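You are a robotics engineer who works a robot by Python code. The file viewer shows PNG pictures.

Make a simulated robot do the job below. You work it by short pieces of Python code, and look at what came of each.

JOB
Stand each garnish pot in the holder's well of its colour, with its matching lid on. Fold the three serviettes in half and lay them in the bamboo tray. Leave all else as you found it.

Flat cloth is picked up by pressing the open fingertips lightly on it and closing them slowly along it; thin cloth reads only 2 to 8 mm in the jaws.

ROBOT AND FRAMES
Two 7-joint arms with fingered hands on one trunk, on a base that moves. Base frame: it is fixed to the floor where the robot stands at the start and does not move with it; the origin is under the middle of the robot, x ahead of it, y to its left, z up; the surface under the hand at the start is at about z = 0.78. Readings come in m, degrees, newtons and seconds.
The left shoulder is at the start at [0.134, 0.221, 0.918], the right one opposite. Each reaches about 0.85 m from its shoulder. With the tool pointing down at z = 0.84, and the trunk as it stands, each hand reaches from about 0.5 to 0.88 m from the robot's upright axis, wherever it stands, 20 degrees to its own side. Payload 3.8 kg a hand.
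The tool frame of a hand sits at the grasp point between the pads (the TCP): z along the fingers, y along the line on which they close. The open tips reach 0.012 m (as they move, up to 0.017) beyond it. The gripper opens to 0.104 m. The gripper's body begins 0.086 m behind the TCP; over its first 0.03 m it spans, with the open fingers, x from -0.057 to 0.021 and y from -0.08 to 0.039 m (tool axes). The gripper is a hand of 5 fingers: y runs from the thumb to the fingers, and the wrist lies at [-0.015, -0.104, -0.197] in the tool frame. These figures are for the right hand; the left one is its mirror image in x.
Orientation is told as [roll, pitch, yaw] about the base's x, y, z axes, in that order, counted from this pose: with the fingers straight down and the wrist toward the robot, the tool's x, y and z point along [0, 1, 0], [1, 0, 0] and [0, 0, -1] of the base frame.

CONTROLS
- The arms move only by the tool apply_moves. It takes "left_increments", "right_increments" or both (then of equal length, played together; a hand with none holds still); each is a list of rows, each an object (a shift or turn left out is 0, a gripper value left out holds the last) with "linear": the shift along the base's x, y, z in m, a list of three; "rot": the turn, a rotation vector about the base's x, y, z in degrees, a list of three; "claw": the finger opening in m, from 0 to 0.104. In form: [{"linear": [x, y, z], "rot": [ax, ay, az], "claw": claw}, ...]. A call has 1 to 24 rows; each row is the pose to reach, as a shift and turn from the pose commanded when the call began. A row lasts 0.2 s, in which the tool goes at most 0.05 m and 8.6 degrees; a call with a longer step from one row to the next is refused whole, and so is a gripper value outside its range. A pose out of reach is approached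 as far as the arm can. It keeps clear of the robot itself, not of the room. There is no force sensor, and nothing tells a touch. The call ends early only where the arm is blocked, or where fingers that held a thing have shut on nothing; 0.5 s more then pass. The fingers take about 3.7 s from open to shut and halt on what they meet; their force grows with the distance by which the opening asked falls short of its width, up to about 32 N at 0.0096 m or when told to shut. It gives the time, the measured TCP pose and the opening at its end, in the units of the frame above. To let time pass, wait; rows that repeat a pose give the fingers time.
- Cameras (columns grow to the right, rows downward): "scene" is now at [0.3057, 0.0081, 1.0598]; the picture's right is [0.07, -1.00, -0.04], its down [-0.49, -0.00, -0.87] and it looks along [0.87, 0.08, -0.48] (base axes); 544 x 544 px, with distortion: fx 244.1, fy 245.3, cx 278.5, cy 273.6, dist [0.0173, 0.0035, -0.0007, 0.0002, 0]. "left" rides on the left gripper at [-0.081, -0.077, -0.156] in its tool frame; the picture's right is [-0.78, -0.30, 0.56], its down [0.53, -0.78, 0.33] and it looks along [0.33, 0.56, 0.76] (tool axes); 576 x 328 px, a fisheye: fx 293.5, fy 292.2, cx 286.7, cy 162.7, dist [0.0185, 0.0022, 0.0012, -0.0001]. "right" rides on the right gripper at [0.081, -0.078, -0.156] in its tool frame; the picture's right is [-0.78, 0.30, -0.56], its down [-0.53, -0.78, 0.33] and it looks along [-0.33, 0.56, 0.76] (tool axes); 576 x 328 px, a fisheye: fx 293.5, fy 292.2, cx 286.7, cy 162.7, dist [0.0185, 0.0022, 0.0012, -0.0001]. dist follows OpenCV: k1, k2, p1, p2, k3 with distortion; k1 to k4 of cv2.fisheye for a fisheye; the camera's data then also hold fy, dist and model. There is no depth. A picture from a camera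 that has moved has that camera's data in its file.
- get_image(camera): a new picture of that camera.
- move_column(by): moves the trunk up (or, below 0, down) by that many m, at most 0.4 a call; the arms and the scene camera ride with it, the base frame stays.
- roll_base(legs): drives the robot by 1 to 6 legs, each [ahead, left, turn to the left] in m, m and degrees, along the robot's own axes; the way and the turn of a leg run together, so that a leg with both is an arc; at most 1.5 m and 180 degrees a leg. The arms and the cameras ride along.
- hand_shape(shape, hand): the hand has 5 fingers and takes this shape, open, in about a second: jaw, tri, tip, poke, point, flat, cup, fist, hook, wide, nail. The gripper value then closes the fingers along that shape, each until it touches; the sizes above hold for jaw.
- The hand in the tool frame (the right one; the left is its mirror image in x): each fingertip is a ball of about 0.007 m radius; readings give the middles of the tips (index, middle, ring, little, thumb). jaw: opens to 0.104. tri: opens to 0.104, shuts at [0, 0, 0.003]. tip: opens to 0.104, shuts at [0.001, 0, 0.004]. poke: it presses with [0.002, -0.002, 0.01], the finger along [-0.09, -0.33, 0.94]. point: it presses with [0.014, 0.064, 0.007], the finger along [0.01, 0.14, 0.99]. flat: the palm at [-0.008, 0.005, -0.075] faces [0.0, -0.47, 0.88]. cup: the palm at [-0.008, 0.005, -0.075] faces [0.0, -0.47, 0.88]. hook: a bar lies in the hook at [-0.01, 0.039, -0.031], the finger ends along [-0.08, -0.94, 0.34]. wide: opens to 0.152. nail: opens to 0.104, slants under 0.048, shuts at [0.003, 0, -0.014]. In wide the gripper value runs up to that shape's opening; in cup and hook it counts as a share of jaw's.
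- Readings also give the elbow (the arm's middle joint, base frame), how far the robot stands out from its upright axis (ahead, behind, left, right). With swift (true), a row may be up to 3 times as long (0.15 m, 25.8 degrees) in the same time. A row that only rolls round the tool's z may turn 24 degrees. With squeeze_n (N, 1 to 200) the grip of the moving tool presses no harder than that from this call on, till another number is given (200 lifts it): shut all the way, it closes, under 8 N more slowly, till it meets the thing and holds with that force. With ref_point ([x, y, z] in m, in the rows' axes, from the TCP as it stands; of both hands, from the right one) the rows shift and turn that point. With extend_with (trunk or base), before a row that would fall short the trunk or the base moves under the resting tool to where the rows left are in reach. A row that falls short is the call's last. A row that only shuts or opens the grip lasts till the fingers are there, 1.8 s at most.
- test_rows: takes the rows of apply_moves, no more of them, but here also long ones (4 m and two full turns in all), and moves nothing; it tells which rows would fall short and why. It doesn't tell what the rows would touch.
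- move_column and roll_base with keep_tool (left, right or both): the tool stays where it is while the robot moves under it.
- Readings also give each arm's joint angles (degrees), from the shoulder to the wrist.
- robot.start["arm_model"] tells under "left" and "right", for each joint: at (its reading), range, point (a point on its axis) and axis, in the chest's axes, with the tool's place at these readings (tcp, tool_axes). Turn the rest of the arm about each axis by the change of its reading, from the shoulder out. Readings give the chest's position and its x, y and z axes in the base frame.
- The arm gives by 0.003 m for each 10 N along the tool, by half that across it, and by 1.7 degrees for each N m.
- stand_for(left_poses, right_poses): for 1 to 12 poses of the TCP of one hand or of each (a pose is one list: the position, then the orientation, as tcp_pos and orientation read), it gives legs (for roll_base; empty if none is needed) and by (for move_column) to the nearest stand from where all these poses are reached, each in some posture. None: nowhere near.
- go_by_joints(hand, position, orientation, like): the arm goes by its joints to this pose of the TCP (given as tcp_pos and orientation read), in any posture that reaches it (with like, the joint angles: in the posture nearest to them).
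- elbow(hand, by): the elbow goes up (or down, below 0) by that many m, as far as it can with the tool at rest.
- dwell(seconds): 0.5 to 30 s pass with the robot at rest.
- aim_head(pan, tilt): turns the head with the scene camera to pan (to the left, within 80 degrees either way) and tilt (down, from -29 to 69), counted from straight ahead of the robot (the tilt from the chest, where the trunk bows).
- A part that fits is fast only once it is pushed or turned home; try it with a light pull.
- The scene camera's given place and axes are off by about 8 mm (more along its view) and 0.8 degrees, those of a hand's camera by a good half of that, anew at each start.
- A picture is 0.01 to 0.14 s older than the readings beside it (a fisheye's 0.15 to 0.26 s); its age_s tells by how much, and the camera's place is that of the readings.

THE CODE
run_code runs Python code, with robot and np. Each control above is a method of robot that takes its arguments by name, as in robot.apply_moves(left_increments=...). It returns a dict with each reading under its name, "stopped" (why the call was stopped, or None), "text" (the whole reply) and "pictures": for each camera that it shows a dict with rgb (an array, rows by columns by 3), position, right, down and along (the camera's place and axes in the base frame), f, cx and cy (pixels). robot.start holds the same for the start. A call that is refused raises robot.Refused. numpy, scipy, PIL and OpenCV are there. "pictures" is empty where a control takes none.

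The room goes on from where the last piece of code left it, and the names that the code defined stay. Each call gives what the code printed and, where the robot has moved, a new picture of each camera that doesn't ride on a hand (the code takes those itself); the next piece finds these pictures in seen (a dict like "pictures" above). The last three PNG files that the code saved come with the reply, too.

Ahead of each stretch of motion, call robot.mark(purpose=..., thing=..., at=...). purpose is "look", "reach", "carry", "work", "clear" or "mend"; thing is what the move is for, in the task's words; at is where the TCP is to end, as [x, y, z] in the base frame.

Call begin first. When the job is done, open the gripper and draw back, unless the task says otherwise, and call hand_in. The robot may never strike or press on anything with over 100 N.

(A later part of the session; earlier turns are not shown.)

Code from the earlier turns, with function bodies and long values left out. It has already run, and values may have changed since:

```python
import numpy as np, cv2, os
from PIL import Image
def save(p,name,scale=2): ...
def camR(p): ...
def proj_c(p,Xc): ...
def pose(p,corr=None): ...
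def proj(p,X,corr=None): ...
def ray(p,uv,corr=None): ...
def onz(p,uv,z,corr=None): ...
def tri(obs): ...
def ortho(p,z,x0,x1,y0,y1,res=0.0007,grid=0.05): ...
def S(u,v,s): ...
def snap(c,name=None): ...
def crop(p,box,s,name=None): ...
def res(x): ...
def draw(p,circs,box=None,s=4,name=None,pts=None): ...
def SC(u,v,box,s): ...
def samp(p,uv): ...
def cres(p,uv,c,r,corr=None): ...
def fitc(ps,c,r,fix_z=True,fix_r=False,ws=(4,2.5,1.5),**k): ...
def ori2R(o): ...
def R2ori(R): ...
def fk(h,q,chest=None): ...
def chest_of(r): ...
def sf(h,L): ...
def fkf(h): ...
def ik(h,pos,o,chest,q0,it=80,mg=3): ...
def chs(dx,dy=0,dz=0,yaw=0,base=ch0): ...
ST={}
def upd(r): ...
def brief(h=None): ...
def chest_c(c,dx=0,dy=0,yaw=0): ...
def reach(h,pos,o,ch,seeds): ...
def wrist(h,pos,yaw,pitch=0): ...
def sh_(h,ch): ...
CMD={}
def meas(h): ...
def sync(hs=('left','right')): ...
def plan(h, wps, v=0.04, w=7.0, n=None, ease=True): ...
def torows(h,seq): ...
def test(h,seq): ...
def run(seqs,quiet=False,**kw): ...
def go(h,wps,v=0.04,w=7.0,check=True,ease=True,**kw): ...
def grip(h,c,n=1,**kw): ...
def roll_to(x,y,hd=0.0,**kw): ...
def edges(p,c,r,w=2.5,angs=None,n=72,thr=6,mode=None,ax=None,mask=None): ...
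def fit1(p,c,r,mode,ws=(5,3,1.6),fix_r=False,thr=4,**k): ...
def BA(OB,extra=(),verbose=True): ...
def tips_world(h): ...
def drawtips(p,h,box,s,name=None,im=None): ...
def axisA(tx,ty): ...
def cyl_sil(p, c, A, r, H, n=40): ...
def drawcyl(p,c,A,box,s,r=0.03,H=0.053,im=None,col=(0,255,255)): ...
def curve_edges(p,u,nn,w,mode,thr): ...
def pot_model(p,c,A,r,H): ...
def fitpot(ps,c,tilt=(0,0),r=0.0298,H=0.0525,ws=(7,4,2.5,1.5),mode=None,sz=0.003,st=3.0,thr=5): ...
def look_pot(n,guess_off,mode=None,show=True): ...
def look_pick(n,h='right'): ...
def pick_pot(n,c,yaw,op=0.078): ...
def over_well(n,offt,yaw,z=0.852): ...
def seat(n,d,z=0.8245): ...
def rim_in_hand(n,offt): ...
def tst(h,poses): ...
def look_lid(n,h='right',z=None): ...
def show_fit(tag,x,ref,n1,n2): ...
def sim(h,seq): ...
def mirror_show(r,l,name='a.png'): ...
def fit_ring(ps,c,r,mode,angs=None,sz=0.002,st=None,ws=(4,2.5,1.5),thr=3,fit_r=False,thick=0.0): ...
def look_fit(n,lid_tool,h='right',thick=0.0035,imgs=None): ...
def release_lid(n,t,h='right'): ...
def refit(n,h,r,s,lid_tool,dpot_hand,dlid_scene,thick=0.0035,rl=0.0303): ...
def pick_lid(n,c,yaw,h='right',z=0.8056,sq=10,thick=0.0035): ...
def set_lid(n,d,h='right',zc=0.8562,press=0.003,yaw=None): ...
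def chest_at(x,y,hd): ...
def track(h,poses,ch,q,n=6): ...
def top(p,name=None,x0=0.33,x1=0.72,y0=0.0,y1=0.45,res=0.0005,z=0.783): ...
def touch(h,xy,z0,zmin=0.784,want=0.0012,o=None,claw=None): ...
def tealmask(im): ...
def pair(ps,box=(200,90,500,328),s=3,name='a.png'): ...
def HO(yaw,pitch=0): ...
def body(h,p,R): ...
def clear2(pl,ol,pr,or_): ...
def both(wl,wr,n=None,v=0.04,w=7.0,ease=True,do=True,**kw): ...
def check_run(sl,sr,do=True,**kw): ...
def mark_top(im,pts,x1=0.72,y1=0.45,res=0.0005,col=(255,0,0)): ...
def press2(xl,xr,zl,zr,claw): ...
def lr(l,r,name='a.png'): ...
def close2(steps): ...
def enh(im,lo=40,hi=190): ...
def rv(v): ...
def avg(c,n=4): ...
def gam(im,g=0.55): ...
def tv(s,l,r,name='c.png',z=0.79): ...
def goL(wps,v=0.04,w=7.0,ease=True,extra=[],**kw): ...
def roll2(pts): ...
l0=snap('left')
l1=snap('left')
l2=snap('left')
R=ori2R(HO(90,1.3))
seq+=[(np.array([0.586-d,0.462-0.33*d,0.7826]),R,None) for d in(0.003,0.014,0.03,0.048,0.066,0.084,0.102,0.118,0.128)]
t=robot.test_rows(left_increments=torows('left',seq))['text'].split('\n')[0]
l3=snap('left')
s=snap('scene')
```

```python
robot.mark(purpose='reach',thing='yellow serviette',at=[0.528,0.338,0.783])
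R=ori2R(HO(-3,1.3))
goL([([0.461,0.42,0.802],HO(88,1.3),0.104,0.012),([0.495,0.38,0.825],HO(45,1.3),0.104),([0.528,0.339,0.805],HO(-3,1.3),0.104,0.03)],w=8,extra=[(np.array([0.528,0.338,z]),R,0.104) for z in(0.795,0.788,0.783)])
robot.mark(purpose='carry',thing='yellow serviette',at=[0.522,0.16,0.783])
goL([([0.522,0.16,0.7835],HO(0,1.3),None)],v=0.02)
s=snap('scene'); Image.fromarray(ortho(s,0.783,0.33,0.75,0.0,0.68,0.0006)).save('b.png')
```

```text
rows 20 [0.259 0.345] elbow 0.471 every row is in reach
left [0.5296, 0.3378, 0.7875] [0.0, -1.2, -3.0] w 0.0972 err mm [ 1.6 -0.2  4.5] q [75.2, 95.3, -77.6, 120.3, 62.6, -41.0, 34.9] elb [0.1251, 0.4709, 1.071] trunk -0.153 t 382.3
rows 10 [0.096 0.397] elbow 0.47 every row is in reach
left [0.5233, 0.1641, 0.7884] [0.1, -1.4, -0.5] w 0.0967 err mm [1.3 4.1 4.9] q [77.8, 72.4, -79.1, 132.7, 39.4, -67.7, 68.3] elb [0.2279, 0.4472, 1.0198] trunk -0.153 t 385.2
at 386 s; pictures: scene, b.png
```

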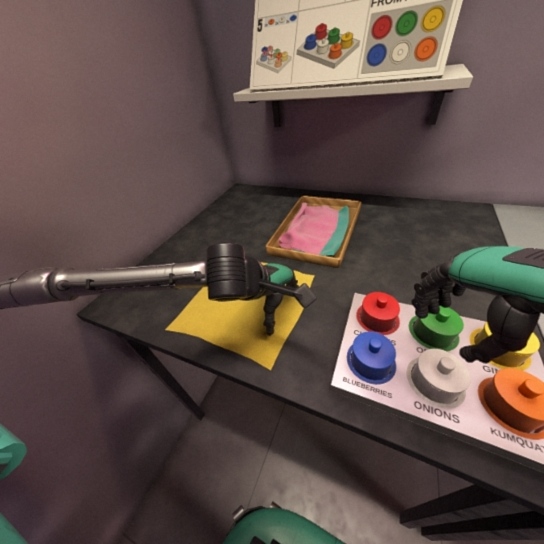

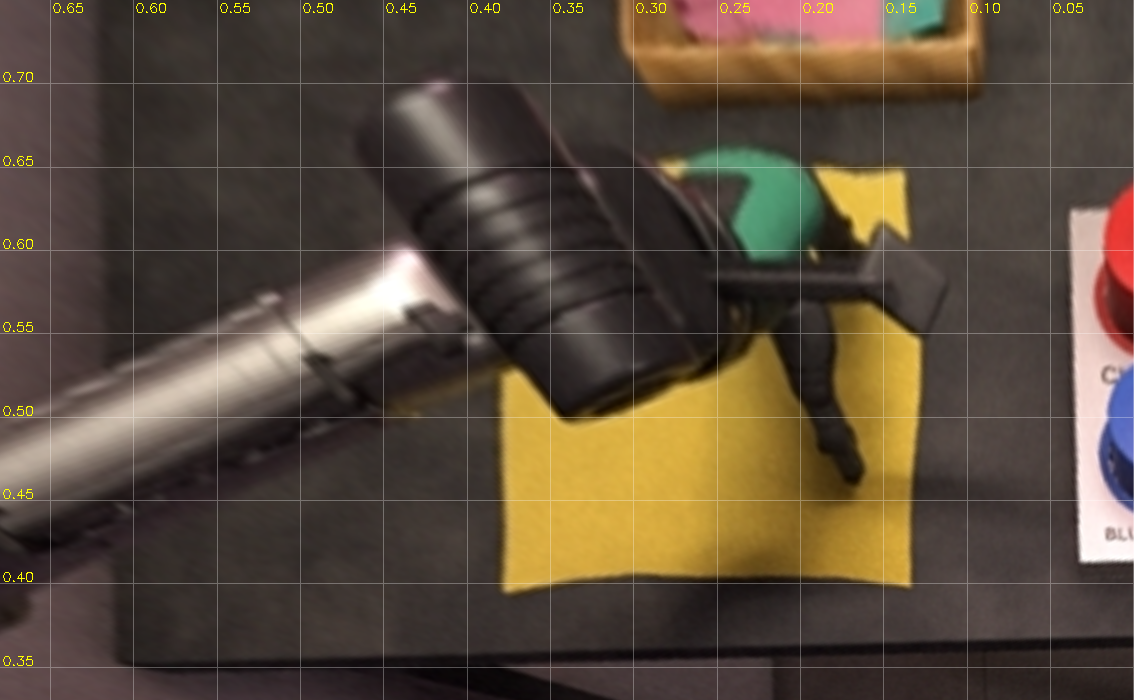

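```python
robot.mark(purpose='reach',thing='yellow serviette',at=[0.618,0.253,0.787])
both([([0.523,0.165,0.802],HO(0,1),0.104,0.012),([0.566,0.205,0.835],HO(-38),0.08),([0.618,0.253,0.813],HO(-75,1.2),0.05)],
     [([0.458,-0.075,0.932],HO(47,5),0.046,0.008),([0.44,0.06,0.905],HO(60,2),0.05),([0.436,0.253,0.815],HO(76),0.05)])
l=avg('left',2); r=avg('right',2); s=snap('scene'); print(ST['left_fingertips'],ST['right_fingertips'])
Image.fromarray(np.hstack([mark_top(top(l,z=0.778),tips_world('left')),mark_top(top(r,z=0.781),tips_world('right'))])).save('a.png'); Image.fromarray(top(s)).save('b.png')
```

```text
rows 15 hand gap, shelf gap [0.017 0.249] elbow y 0.458 ['every row is in reach']
left [0.6184, 0.2537, 0.8127] [0.0, -1.5, -75.2] w 0.048 err mm [ 0.4  0.7 -0.3] q [83.6, 61.0, -70.8, 77.6, 115.0, -71.4, -66.4] elb [0.281, 0.42, 1.0169] trunk -0.153 t 389.9
right [0.4362, 0.2543, 0.8142] [0.1, 0.3, 75.9] w 0.0484 err mm [ 0.2  1.3 -0.8] q [97.4, -11.3, -93.1, 79.1, -107.0, 51.8, -160.9] elb [0.4011, -0.1781, 1.0319] trunk -0.153 t 389.9
[[-0.006, 0.0314, 0.0041], [0.0113, 0.0317, 0.0039], [0.0284, 0.0338, -0.0001], [0.0423, 0.0353, -0.0113], [-0.0004, -0.0314, 0.0026]] [[0.0059, 0.0319, 0.0043], [-0.0115, 0.0321, 0.0046], [-0.0285, 0.0316, 0.0006], [-0.0425, 0.0343, -0.0127], [-0.0001, -0.0315, 0.0039]]
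at 390 s; pictures: scene, a.png, b.png
```

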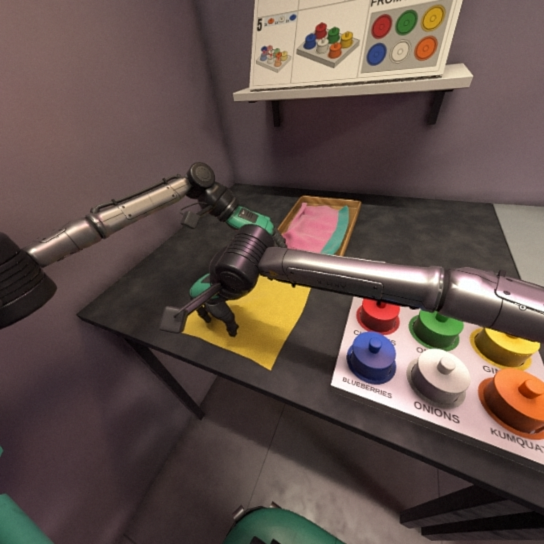

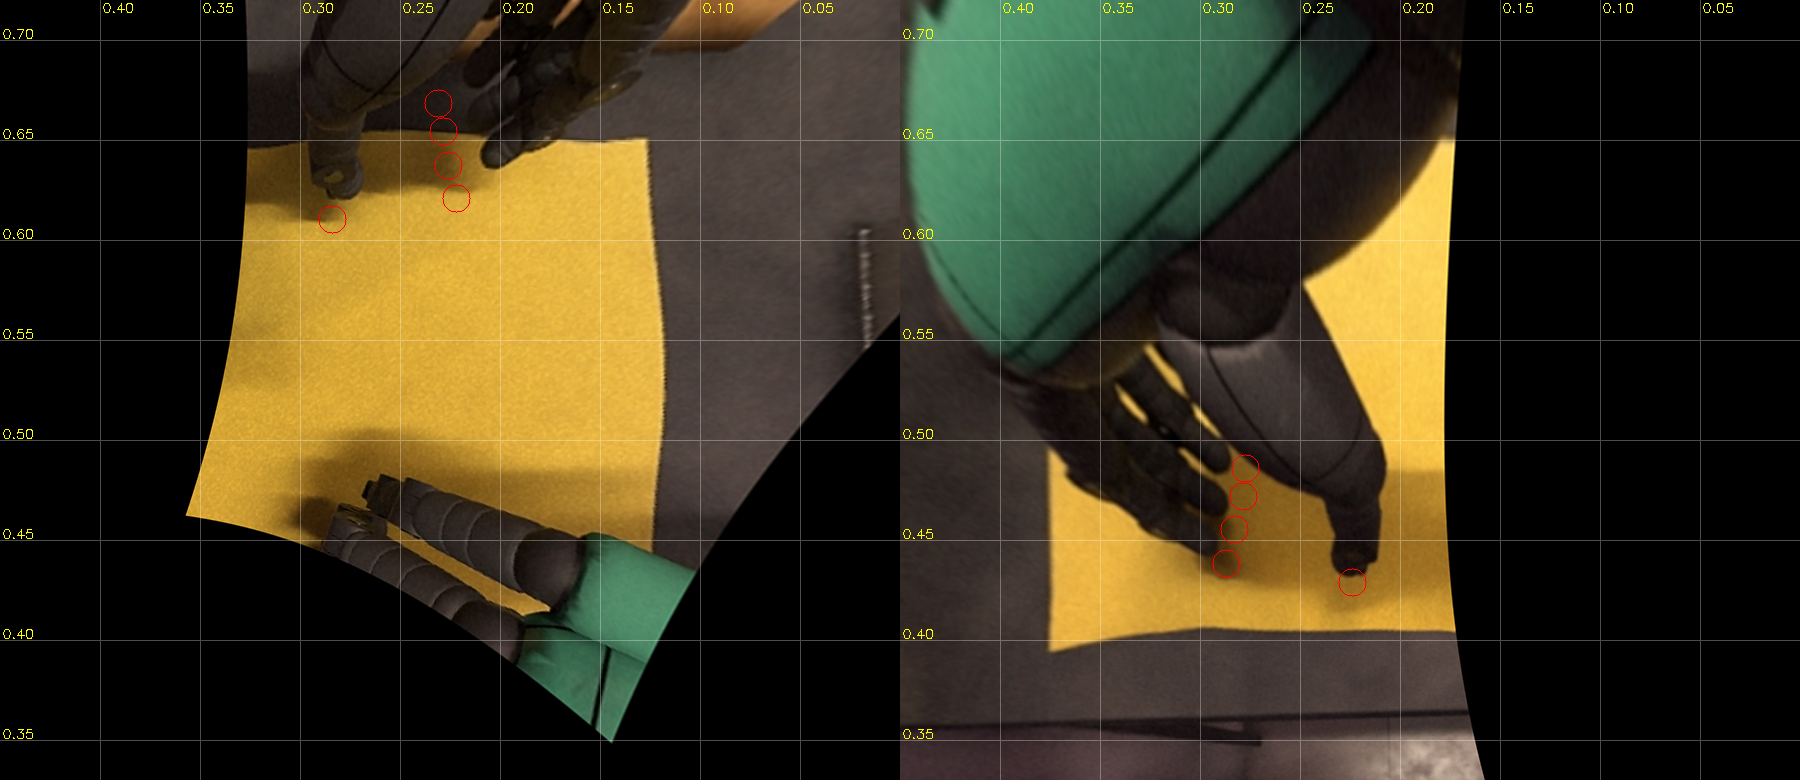

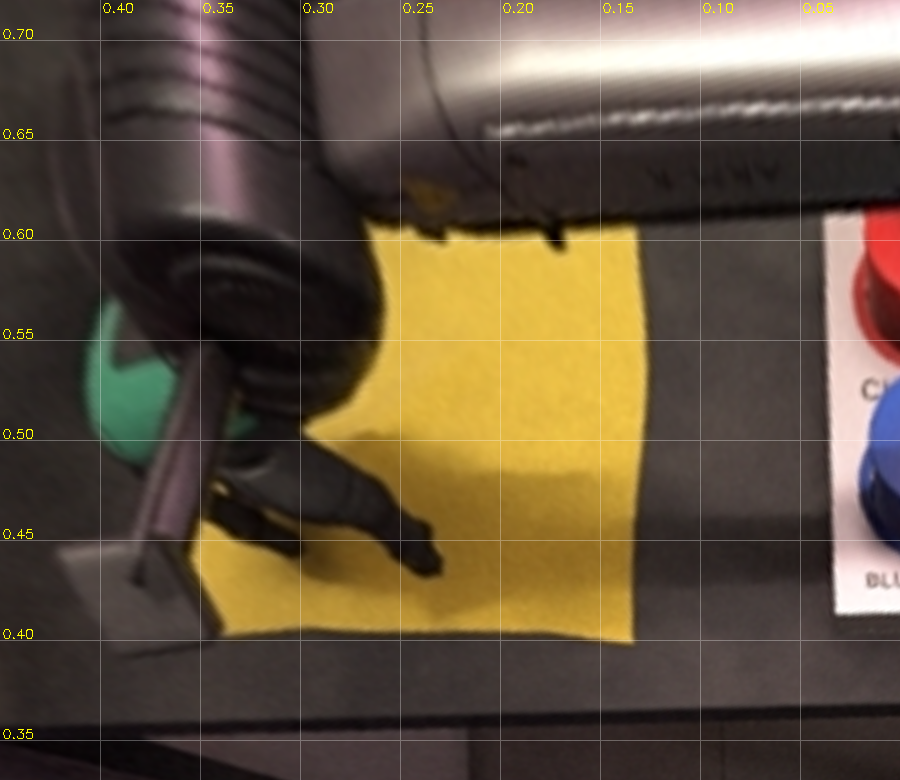

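```python
sync()
Rl=ori2R(HO(-75,1.2)); Rr=ori2R(HO(76,0.1))
run({'left':[(np.array([0.619,y,z]),Rl,0.05) for y,z in((0.252,0.806),(0.251,0.799),(0.251,0.792),(0.251,0.7862))],
     'right':[(np.array([0.436,y,z]),Rr,0.05) for y,z in((0.254,0.808),(0.254,0.801),(0.254,0.794),(0.254,0.7875))]})
print(R2ori(Rl),R2ori(Rr),ST['left_fingertips'],ST['right_fingertips'])
l0=snap('left'); r0=snap('right')
```

```text
left [0.6189, 0.2508, 0.7904] [0.1, -0.8, -74.5] w 0.0512 err mm [-0.1 -0.2  4.2] q [81.4, 59.9, -71.2, 76.8, 113.9, -69.0, -66.9] elb [0.2819, 0.4169, 1.0099] trunk -0.153 t 391.1
right [0.4356, 0.2542, 0.7927] [0.1, -0.4, 76.0] w 0.0492 err mm [-0.4  0.2  5.2] q [93.8, -11.2, -93.8, 78.4, -110.4, 50.3, -161.2] elb [0.3991, -0.1781, 1.0149] trunk -0.153 t 391.1
[  0.   -1.2 -75. ] [ 0.  -0.1 76. ] [[-0.006, 0.0314, 0.0041], [0.0112, 0.0321, 0.0043], [0.0284, 0.0338, -0.0001], [0.0423, 0.0353, -0.0113], [0.0003, -0.0342, 0.0032]] [[0.0059, 0.0319, 0.0043], [-0.0115, 0.0321, 0.0046], [-0.0285, 0.0316, 0.0006], [-0.0425, 0.0343, -0.0127], [-0.0003, -0.0319, 0.002]]
at 391 s; pictures: scene
```

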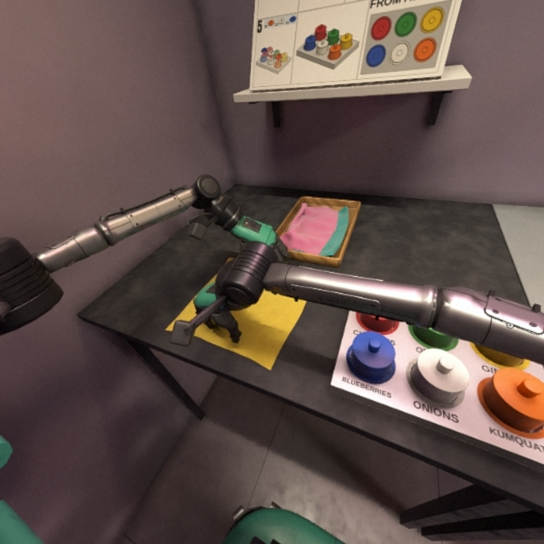

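```python
robot.mark(purpose='work',thing='yellow serviette',at=[0.434,0.246,0.786])
dl=np.array([-0.26,0.966,0]); dr=np.array([-0.24,-0.97,0]); pl0=CMD['left'][0].copy(); pr0=CMD['right'][0].copy(); Rr=ori2R(HO(76,0.4))
run({'left':[(pl0+dl*0.0014*(i+1)+[0,0,-0.0002*(i+1)],Rl,0.05-0.004*(i+1)) for i in range(6)],
     'right':[(pr0+dr*0.0014*(i+1)+[0,0,-0.0002*(i+1)],Rr,0.05-0.004*(i+1)) for i in range(6)]},squeeze_n=15)
print(ST['left_fingertips'],ST['right_fingertips'])
l1=avg('left',3); r1=avg('right',3); lr(l1,r1)
```

```text
left [0.6176, 0.2569, 0.7902] [0.1, -1.6, -74.5] w 0.029 err mm [ 0.8 -2.2  5.2] q [80.8, 60.7, -70.6, 76.5, 115.0, -69.2, -68.1] elb [0.2791, 0.4189, 1.009] trunk -0.153 t 392.8
right [0.4338, 0.2482, 0.7909] [-0.2, -1.3, 76.1] w 0.0234 err mm [-0.2  2.3  4.6] q [93.7, -9.3, -94.3, 81.3, -112.0, 49.4, -159.7] elb [0.4011, -0.188, 1.0141] trunk -0.153 t 392.8
[[-0.0061, 0.0245, 0.0038], [0.0108, 0.021, 0.0035], [0.0275, 0.0193, -0.0002], [0.0425, 0.0212, -0.0121], [-0.0005, -0.0144, 0.0019]] [[0.0046, 0.0165, 0.0026], [-0.0105, 0.0212, 0.0028], [-0.0278, 0.0132, 0.0002], [-0.0427, 0.0162, -0.0122], [0.0, -0.0117, 0.001]]
at 393 s; pictures: scene, a.png
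```

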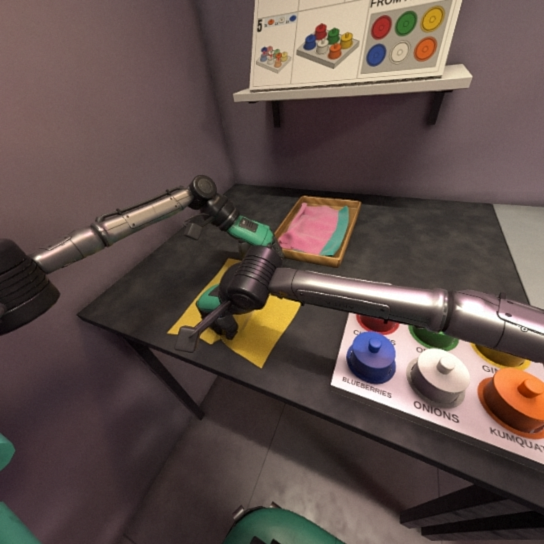

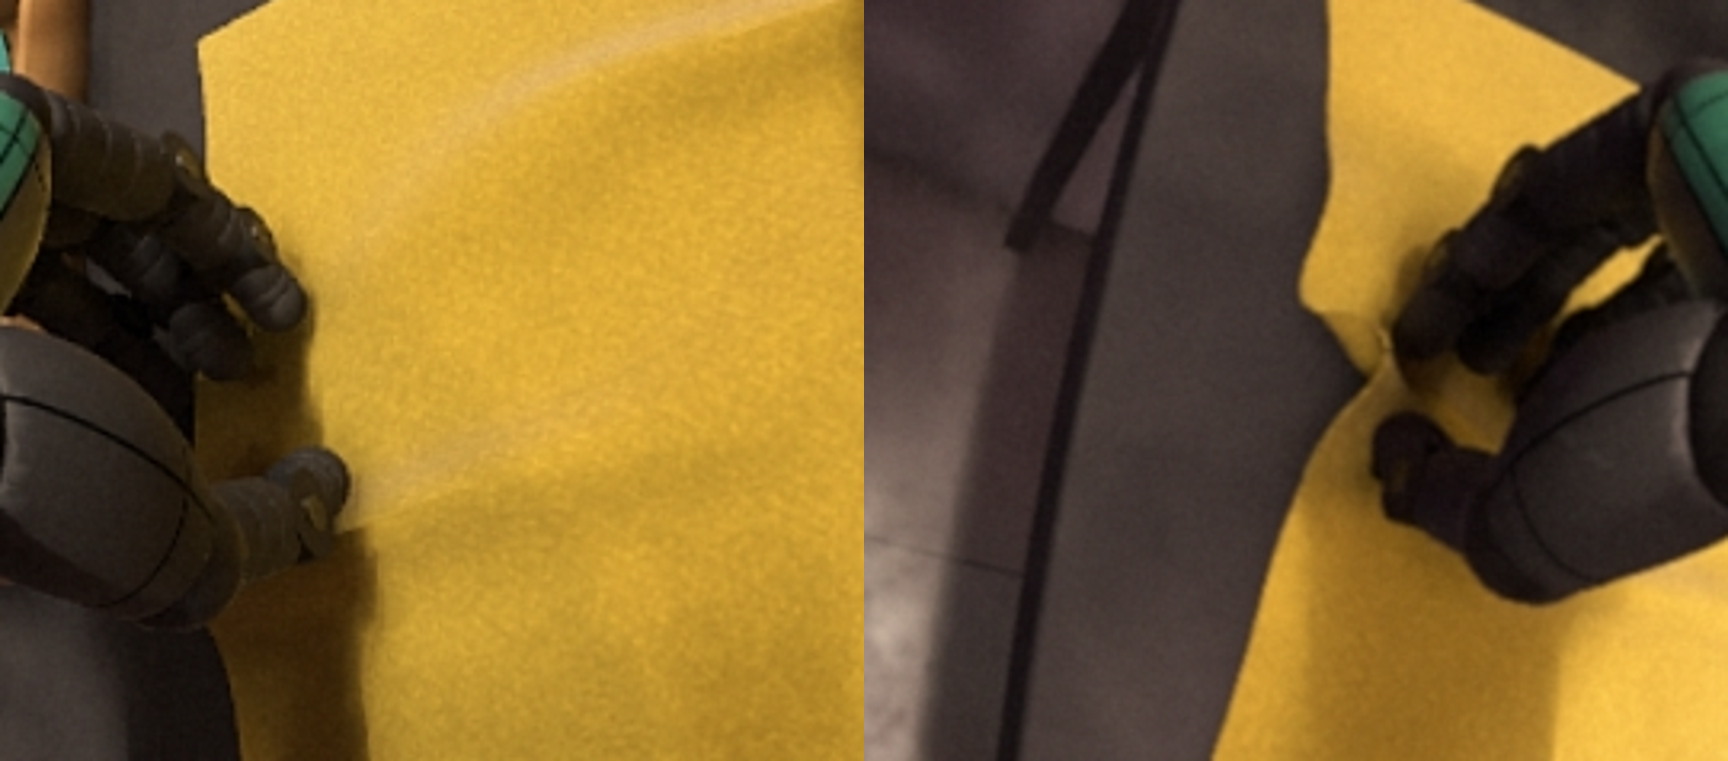

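```python
pr,Rr=CMD['right']
sl=[(np.array([0.618,0.258,z]),Rl,c) for z,c in((0.790,0.026),(0.797,0.026),(0.803,0.03),(0.805,0.036),(0.805,0.052))]
sr=[(pr+dr*0.0005*min(i+1,4)+[0,0,-0.0002*min(i+1,4)],Rr,c) for i,c in enumerate((0.021,0.016,0.011,0.005,0.0))]
run({'left':sl,'right':sr},squeeze_n=15); print(ST['left_fingertips'],ST['right_fingertips'])
l2=avg('left',4); r2=avg('right',4); lr(l2,r2); Image.fromarray(np.hstack([mark_top(top(l2,z=0.778),tips_world('left')),mark_top(top(r2,z=0.781),tips_world('right'))])).save('b.png')
```

```text
STOPPED stopped in row 2 (left hand): the held thing left the tool; the commanded pose is now the measured one
clock: 394.0
left_tcp_pos: [0.6186, 0.2585, 0.7919]
left_orientation: [-0.1, -1.0, -74.6]
left_grip_width: 0.0249
left_shape: jaw
left_fingertips: [[-0.0056, 0.019, 0.004], [0.0114, 0.0197, 0.0041], [0.0276, 0.021, 0.0008], [0.0435, 0.0232, -0.0116], [0.0005, -0.0213, 0.0033]]
left_joint angles: [81.2, 60.6, -70.6, 76.5, 114.3, -69.9, -67.6]
left_elbow: [0.2799, 0.4181, 1.0099]
right_tcp_pos: [0.4346, 0.2471, 0.7908]
right_orientation: [-0.1, -1.3, 76.1]
right_grip_width: 0.0132
right_shape: jaw
right_fingertips: [[0.0057, 0.0108, 0.0034], [-0.0118, 0.0093, 0.0011], [-0.0284, 0.0095, 0.0003], [-0.0418, 0.012, -0.0121], [0.001, -0.0009, -0.0014]]
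right_joint angles: [93.8, -8.9, -94.2, 81.8, -112.1, 49.5, -159.5]
right_elbow: [0.402, -0.19, 1.0138]
left joints allow a turn about the tool's z of: [110.0, -220.0]
right joints allow a turn about the tool's z of: [60.0, 0.0]
trunk travel left (down, up): [-0.153, 0.304]
robot x, y, heading: [0.0435, -0.0457, -0.1]
stands out: [0.64, 0.36, 0.53, 0.34]
chest position: [0.0839, -0.0434, 1.0745]
chest axes: [[0.971, 0.002, -0.2391], [-0.0021, 1.0, -0.0002], [0.2391, 0.0006, 0.971]]
head pan, tilt: [24.9, 30.0]
stopped in row 2 (left hand): the held thing left the tool; the commanded pose is now the measured one
[[-0.0056, 0.019, 0.004], [0.0114, 0.0197, 0.0041], [0.0276, 0.021, 0.0008], [0.0435, 0.0232, -0.0116], [0.0005, -0.0213, 0.0033]] [[0.0057, 0.0108, 0.0034], [-0.0118, 0.0093, 0.0011], [-0.0284, 0.0095, 0.0003], [-0.0418, 0.012, -0.0121], [0.001, -0.0009, -0.0014]]
at 394 s; pictures: scene, a.png, b.png
```

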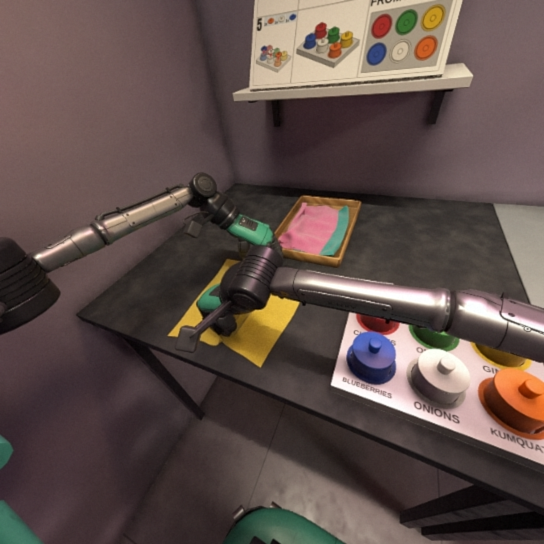

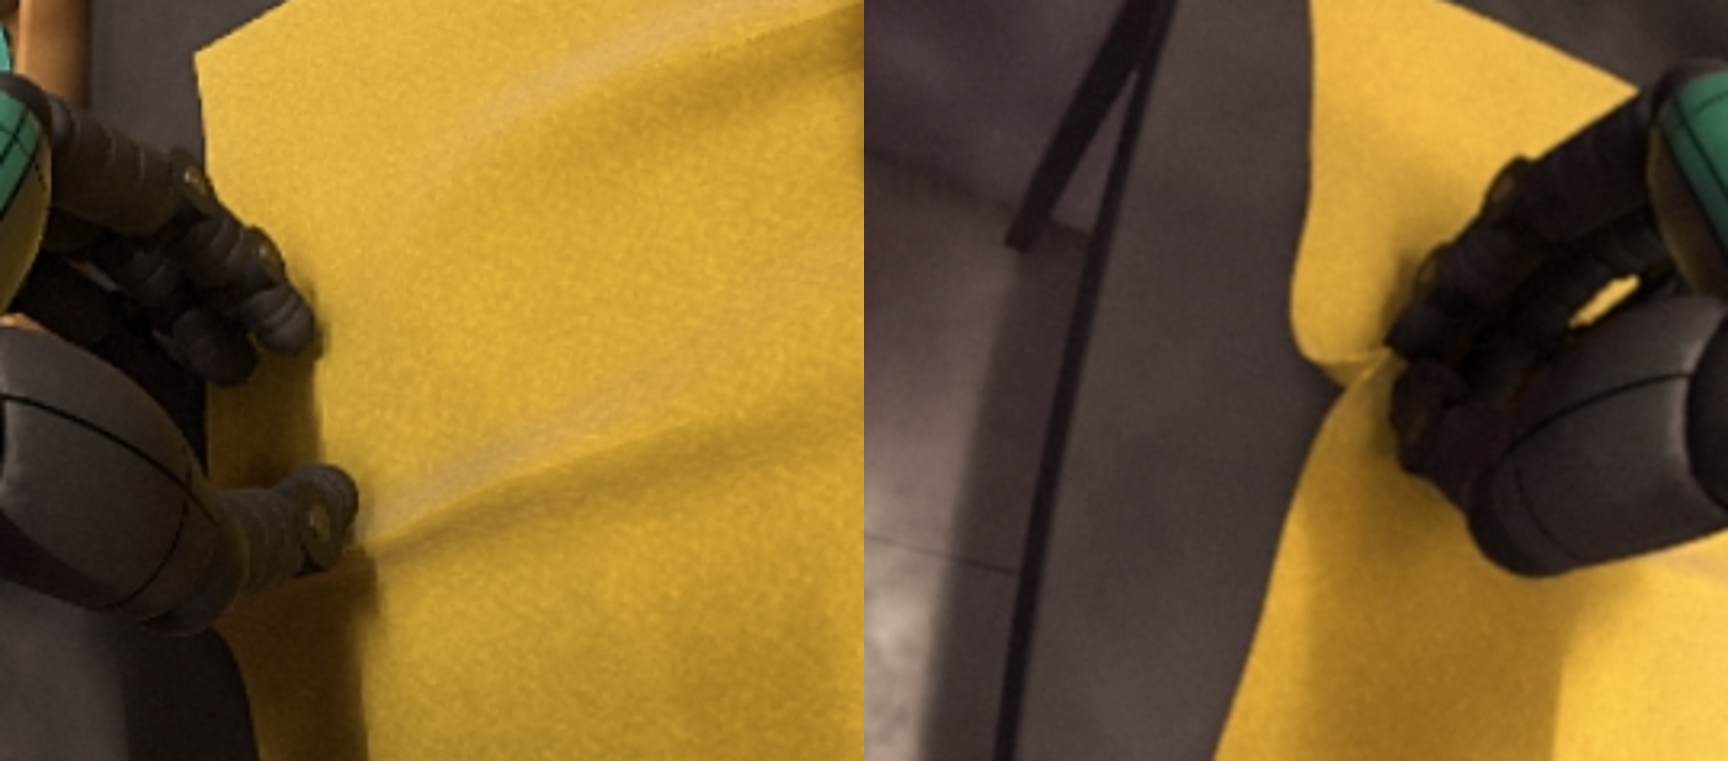

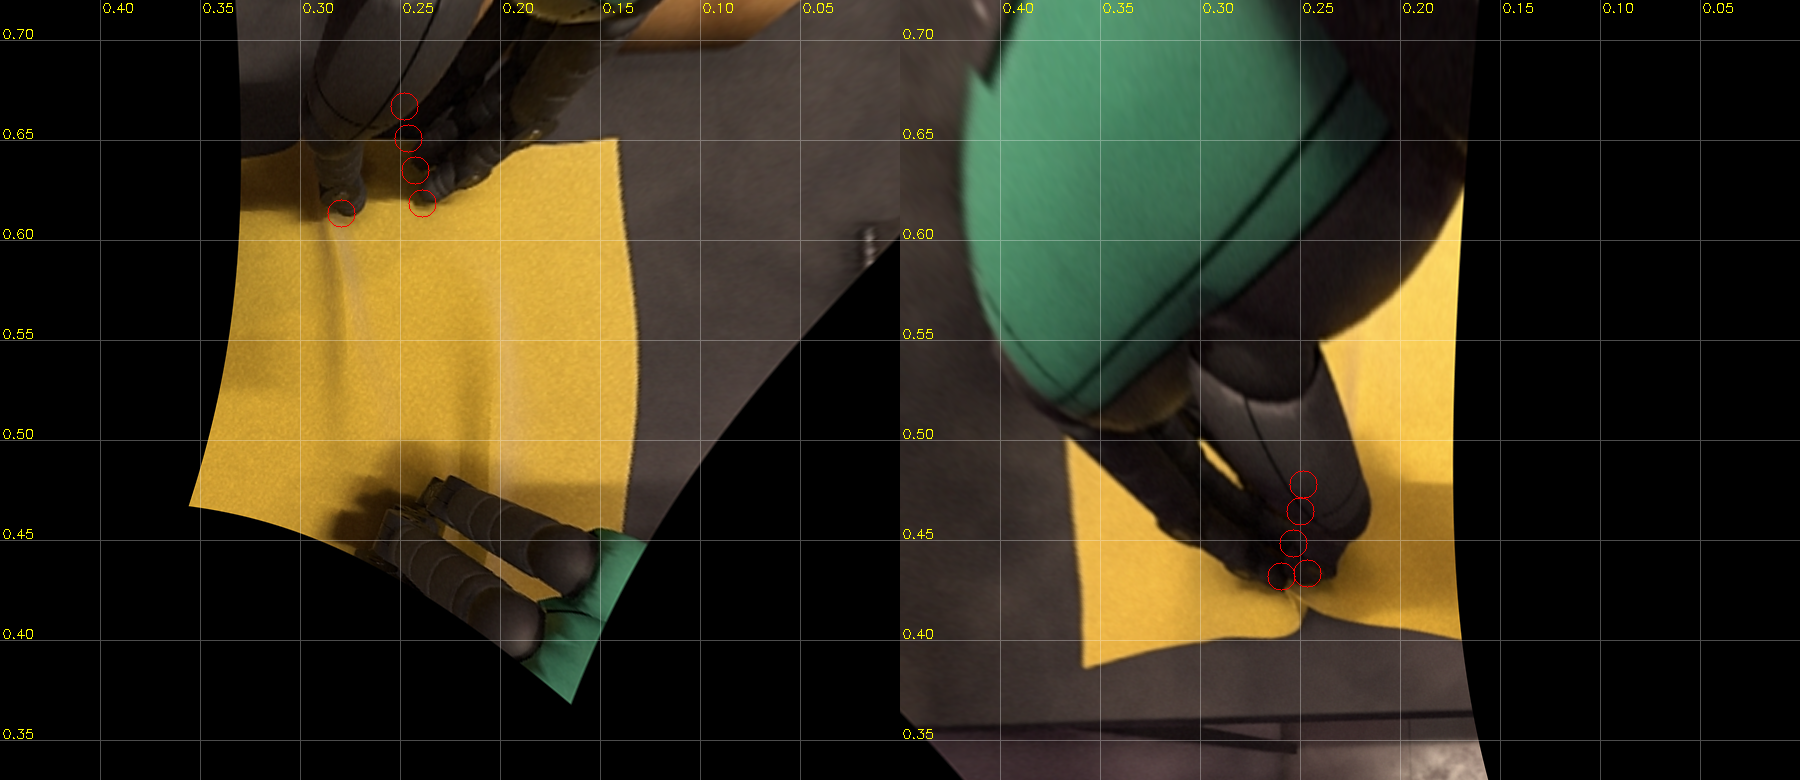

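```python
sync(); pr,Rr=CMD['right']; Rl=ori2R(HO(-75,1.0))
sl=[(np.array([0.618,y,z]),Rl,c) for y,z,c in((0.259,0.80,0.028),(0.262,0.808,0.032),(0.266,0.81,0.04),(0.266,0.81,0.066))]
sr=[(pr+[0,0,-0.003],Rr,c) for c in(0.008,0.003,0.0,0.0)]
run({'left':sl,'right':sr},squeeze_n=15); print(ST['left_fingertips'],ST['right_fingertips'])
l2=avg('left',4); r2=avg('right',4); lr(l2,r2); Image.fromarray(mark_top(top(l2,z=0.778),tips_world('left'))).save('b.png')
```

```text
left [0.6179, 0.2667, 0.8094] [-0.1, -1.0, -75.1] w 0.0661 err mm [-0.1  0.7 -0.6] q [82.5, 61.1, -69.5, 76.0, 114.6, -72.7, -67.8] elb [0.2791, 0.42, 1.0152] trunk -0.153 t 396.4
right [0.4344, 0.248, 0.7915] [-0.1, -1.5, 76.1] w 0.0044 err mm [-0.2  0.9  3.7] q [93.7, -9.0, -94.2, 81.7, -112.2, 49.2, -159.5] elb [0.402, -0.1891, 1.014] trunk -0.153 t 396.4
[[-0.0057, 0.0393, 0.0037], [0.0115, 0.0401, 0.004], [0.0286, 0.0407, 0.0004], [0.0414, 0.0409, -0.0114], [-0.0003, -0.0406, 0.0033]] [[0.0059, 0.0097, 0.0034], [-0.011, 0.0058, 0.0023], [-0.0277, 0.004, -0.0005], [-0.0434, 0.0062, -0.0118], [0.0002, 0.0019, -0.001]]
at 396 s; pictures: scene, a.png, b.png
```

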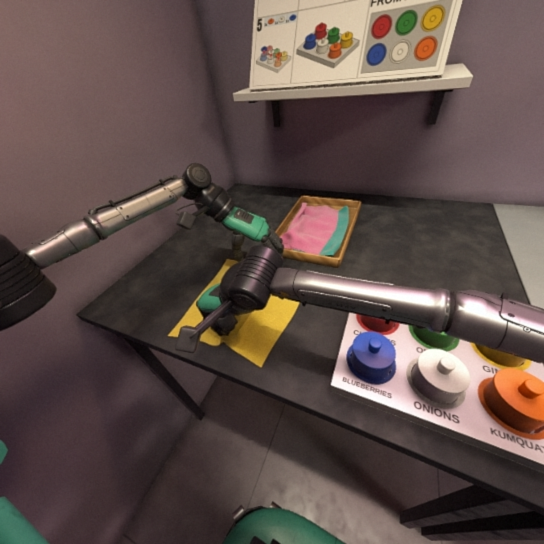

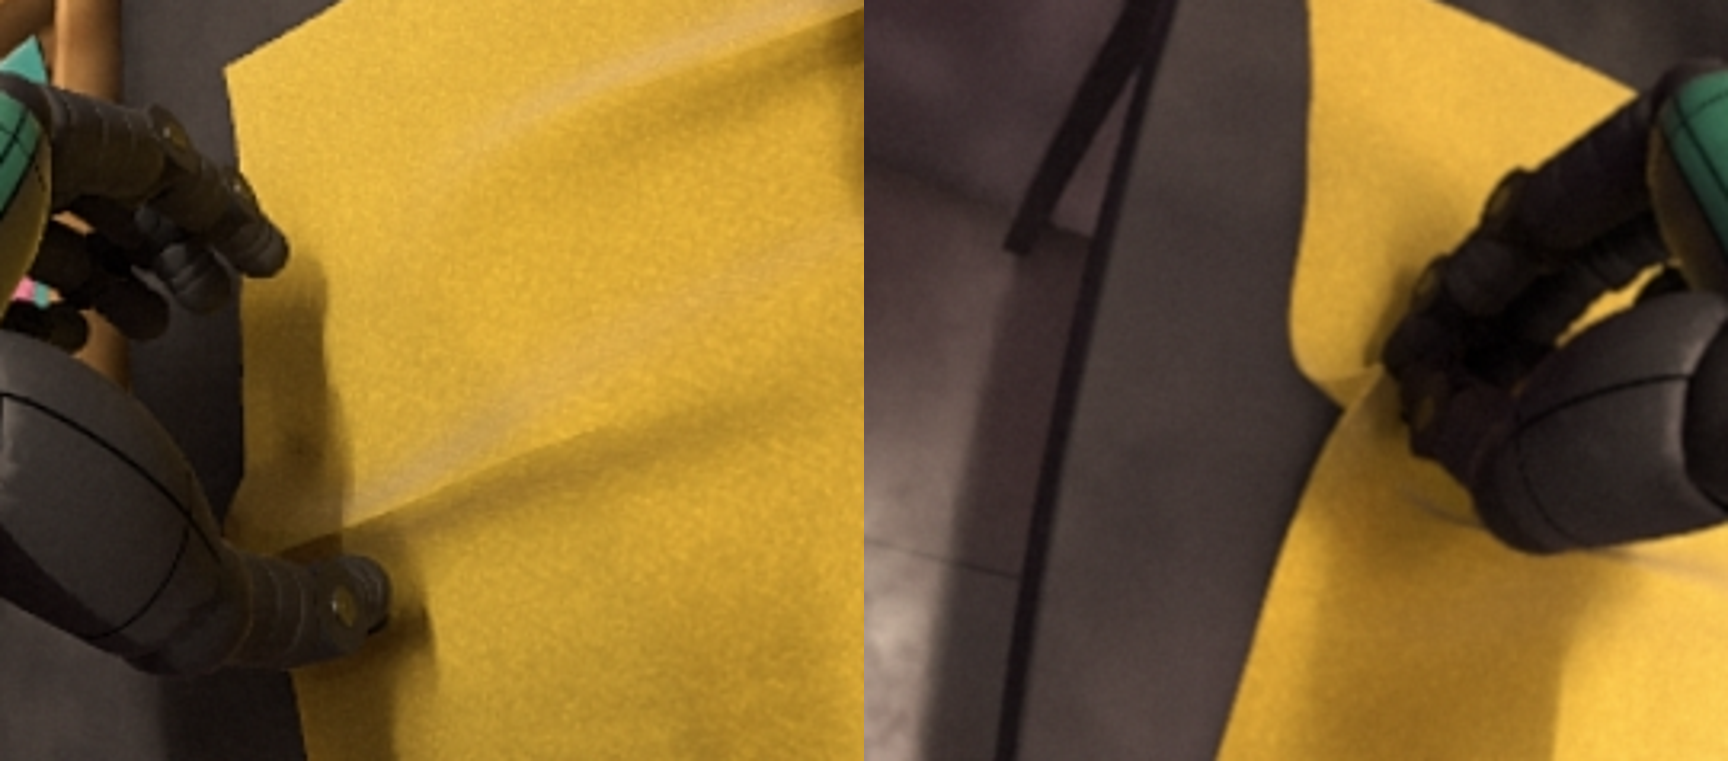

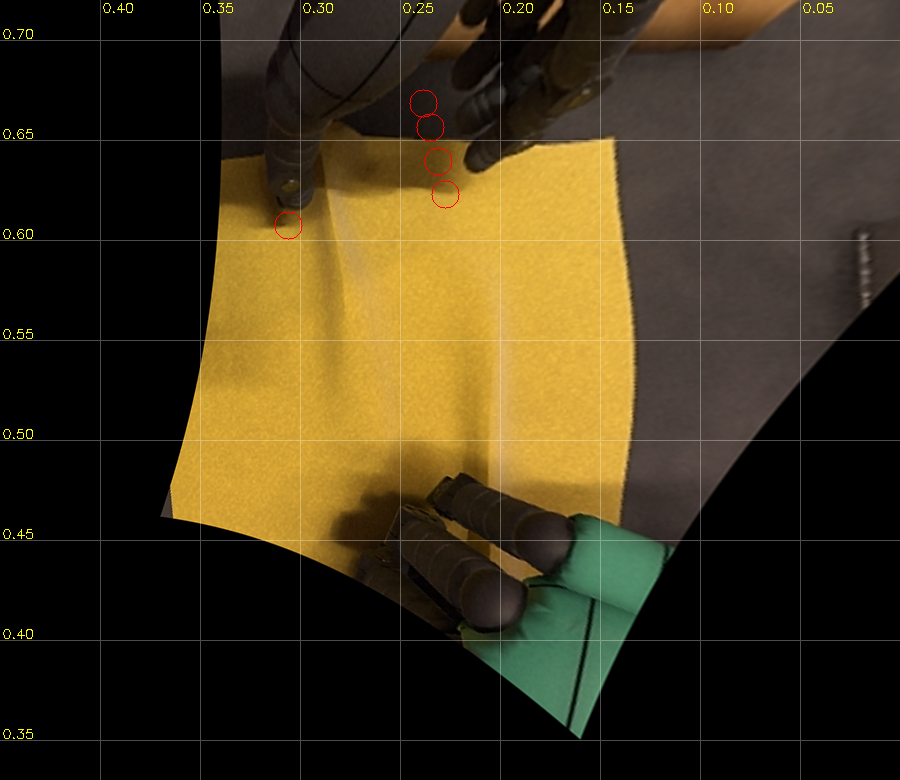

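```python
p0=np.array([0.617,0.268,0.7868])
run({'left':[(p0+[0,0,dz],Rl,0.066) for dz in(0.014,0.006,0)]},quiet=True); print(ST['left_tcp_pos'],ST['left_orientation']); l3=avg('left',2)
run({'left':[(p0+dl*0.0018*(i+1)+[0,0,-0.00015*(i+1)],Rl,0.066-0.0042*(i+1)) for i in range(9)]},squeeze_n=15)
print(ST['left_fingertips']); l4=avg('left',3); pair([l3,l4],box=(200,90,470,328),s=3.2)
```

```text
[0.6169, 0.2683, 0.7904] [0.1, -1.0, -75.1]
left [0.6138, 0.281, 0.7894] [0.1, -1.7, -75.2] w 0.0284 err mm [ 1.  -2.6  3.9] q [79.3, 61.8, -68.5, 74.2, 115.8, -71.8, -71.9] elb [0.273, 0.422, 1.0081] trunk -0.153 t 399.6
[[-0.0061, 0.0216, 0.0039], [0.0113, 0.0175, 0.0011], [0.0279, 0.0203, -0.0004], [0.0431, 0.0226, -0.0121], [-0.0015, -0.0021, -0.0034]]
at 401 s; pictures: scene, a.png
```

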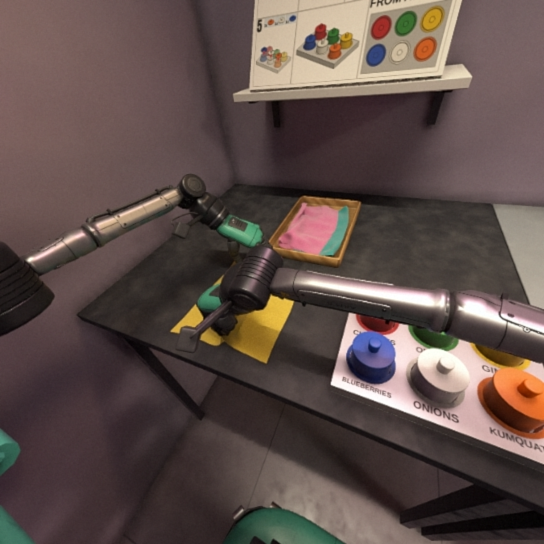

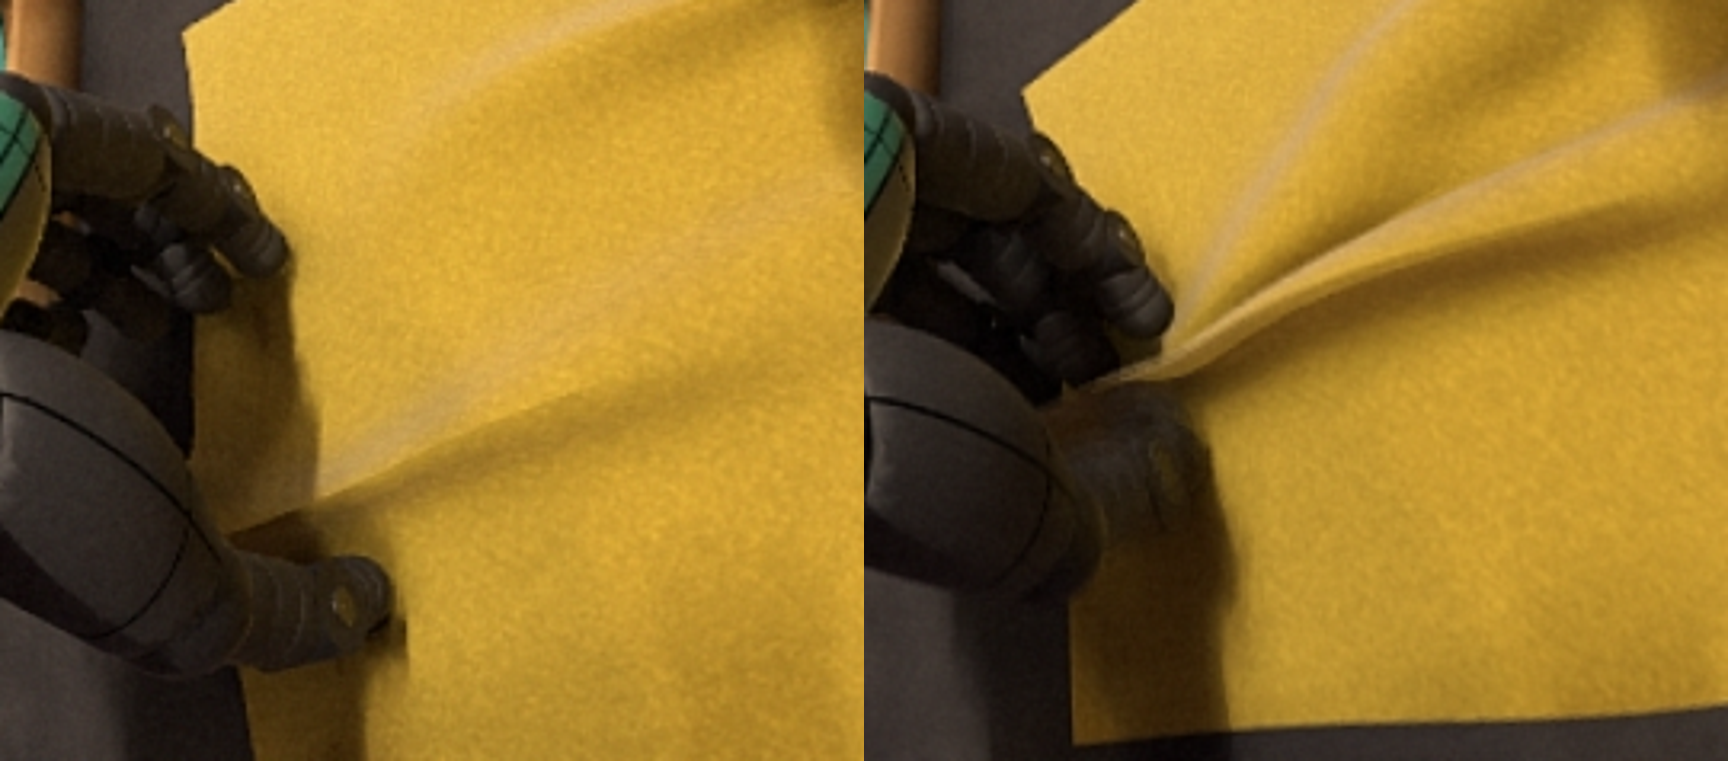

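```python
p,R=CMD['left']
run({'left':[(p+[0,0,0.0006*(i+1)],R,c) for i,c in enumerate((0.023,0.018,0.012,0.006))]+[(p+[0,0,0.0024],R,0.0)]},squeeze_n=15); print(ST['left_fingertips'])
pr,Rr=CMD['right']
run({'left':[(np.array([0.615,y,z]),R,None) for y,z in((0.283,0.790),(0.281,0.795),(0.277,0.803),(0.273,0.812))],
     'right':[(np.array([0.4346,0.248,z]),Rr,None) for z in(0.791,0.796,0.804,0.812)]})
print(ST['left_fingertips'],ST['right_fingertips']); l5=avg('left',2); r5=avg('right',2); lr(l5,r5)
```

```text
left [0.6136, 0.2837, 0.7908] [0.1, -1.2, -75.1] w 0.0092 err mm [0.8 0.1 2.9] q [79.6, 62.0, -68.5, 74.2, 115.3, -72.1, -71.6] elb [0.273, 0.4228, 1.0091] trunk -0.153 t 402.6
[[-0.0064, 0.0098, 0.0038], [0.0114, 0.0107, 0.0031], [0.0279, 0.0065, 0.0001], [0.043, 0.008, -0.0123], [-0.0014, -0.0043, 0.0009]]
STOPPED stopped in row 4 (right hand): the held thing left the tool; the commanded pose is now the measured one
clock: 404.1
left_tcp_pos: [0.6152, 0.2738, 0.8113]
left_orientation: [-0.1, -1.0, -75.1]
left_grip_width: 0.0069
left_shape: jaw
left_fingertips: [[-0.0059, 0.0081, 0.0038], [0.01, 0.0093, 0.0034], [0.0282, 0.0041, 0.0004], [0.0437, 0.006, -0.0124], [-0.0014, -0.0043, 0.0009]]
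left_joint angles: [81.4, 61.8, -67.7, 76.1, 114.3, -73.7, -68.2]
left_elbow: [0.2749, 0.4221, 1.0139]
right_tcp_pos: [0.4347, 0.2477, 0.8118]
right_orientation: [-0.1, -1.1, 76.1]
right_grip_width: 0.0
right_shape: jaw
right_fingertips: [[0.0054, 0.0063, 0.0035], [-0.0111, 0.0036, 0.0029], [-0.0283, 0.0027, 0.0003], [-0.0426, 0.0054, -0.0131], [-0.0001, -0.0026, 0.0018]]
right_joint angles: [95.7, -9.0, -92.5, 82.4, -110.3, 51.4, -159.7]
right_elbow: [0.4032, -0.1892, 1.0241]
left joints allow a turn about the tool's z of: [100.0, -230.0]
right joints allow a turn about the tool's z of: [60.0, 0.0]
trunk travel left (down, up): [-0.153, 0.304]
robot x, y, heading: [0.0435, -0.0457, -0.1]
stands out: [0.64, 0.36, 0.53, 0.34]
chest position: [0.0839, -0.0432, 1.0746]
chest axes: [[0.9711, 0.002, -0.2389], [-0.0022, 1.0, -0.0002], [0.2389, 0.0007, 0.9711]]
head pan, tilt: [24.9, 30.0]
stopped in row 4 (right hand): the held thing left the tool; the commanded pose is now the measured one
[[-0.0059, 0.0081, 0.0038], [0.01, 0.0093, 0.0034], [0.0282, 0.0041, 0.0004], [0.0437, 0.006, -0.0124], [-0.0014, -0.0043, 0.0009]] [[0.0054, 0.0063, 0.0035], [-0.0111, 0.0036, 0.0029], [-0.0283, 0.0027, 0.0003], [-0.0426, 0.0054, -0.0131], [-0.0001, -0.0026, 0.0018]]
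at 404 s; pictures: scene, a.png
```

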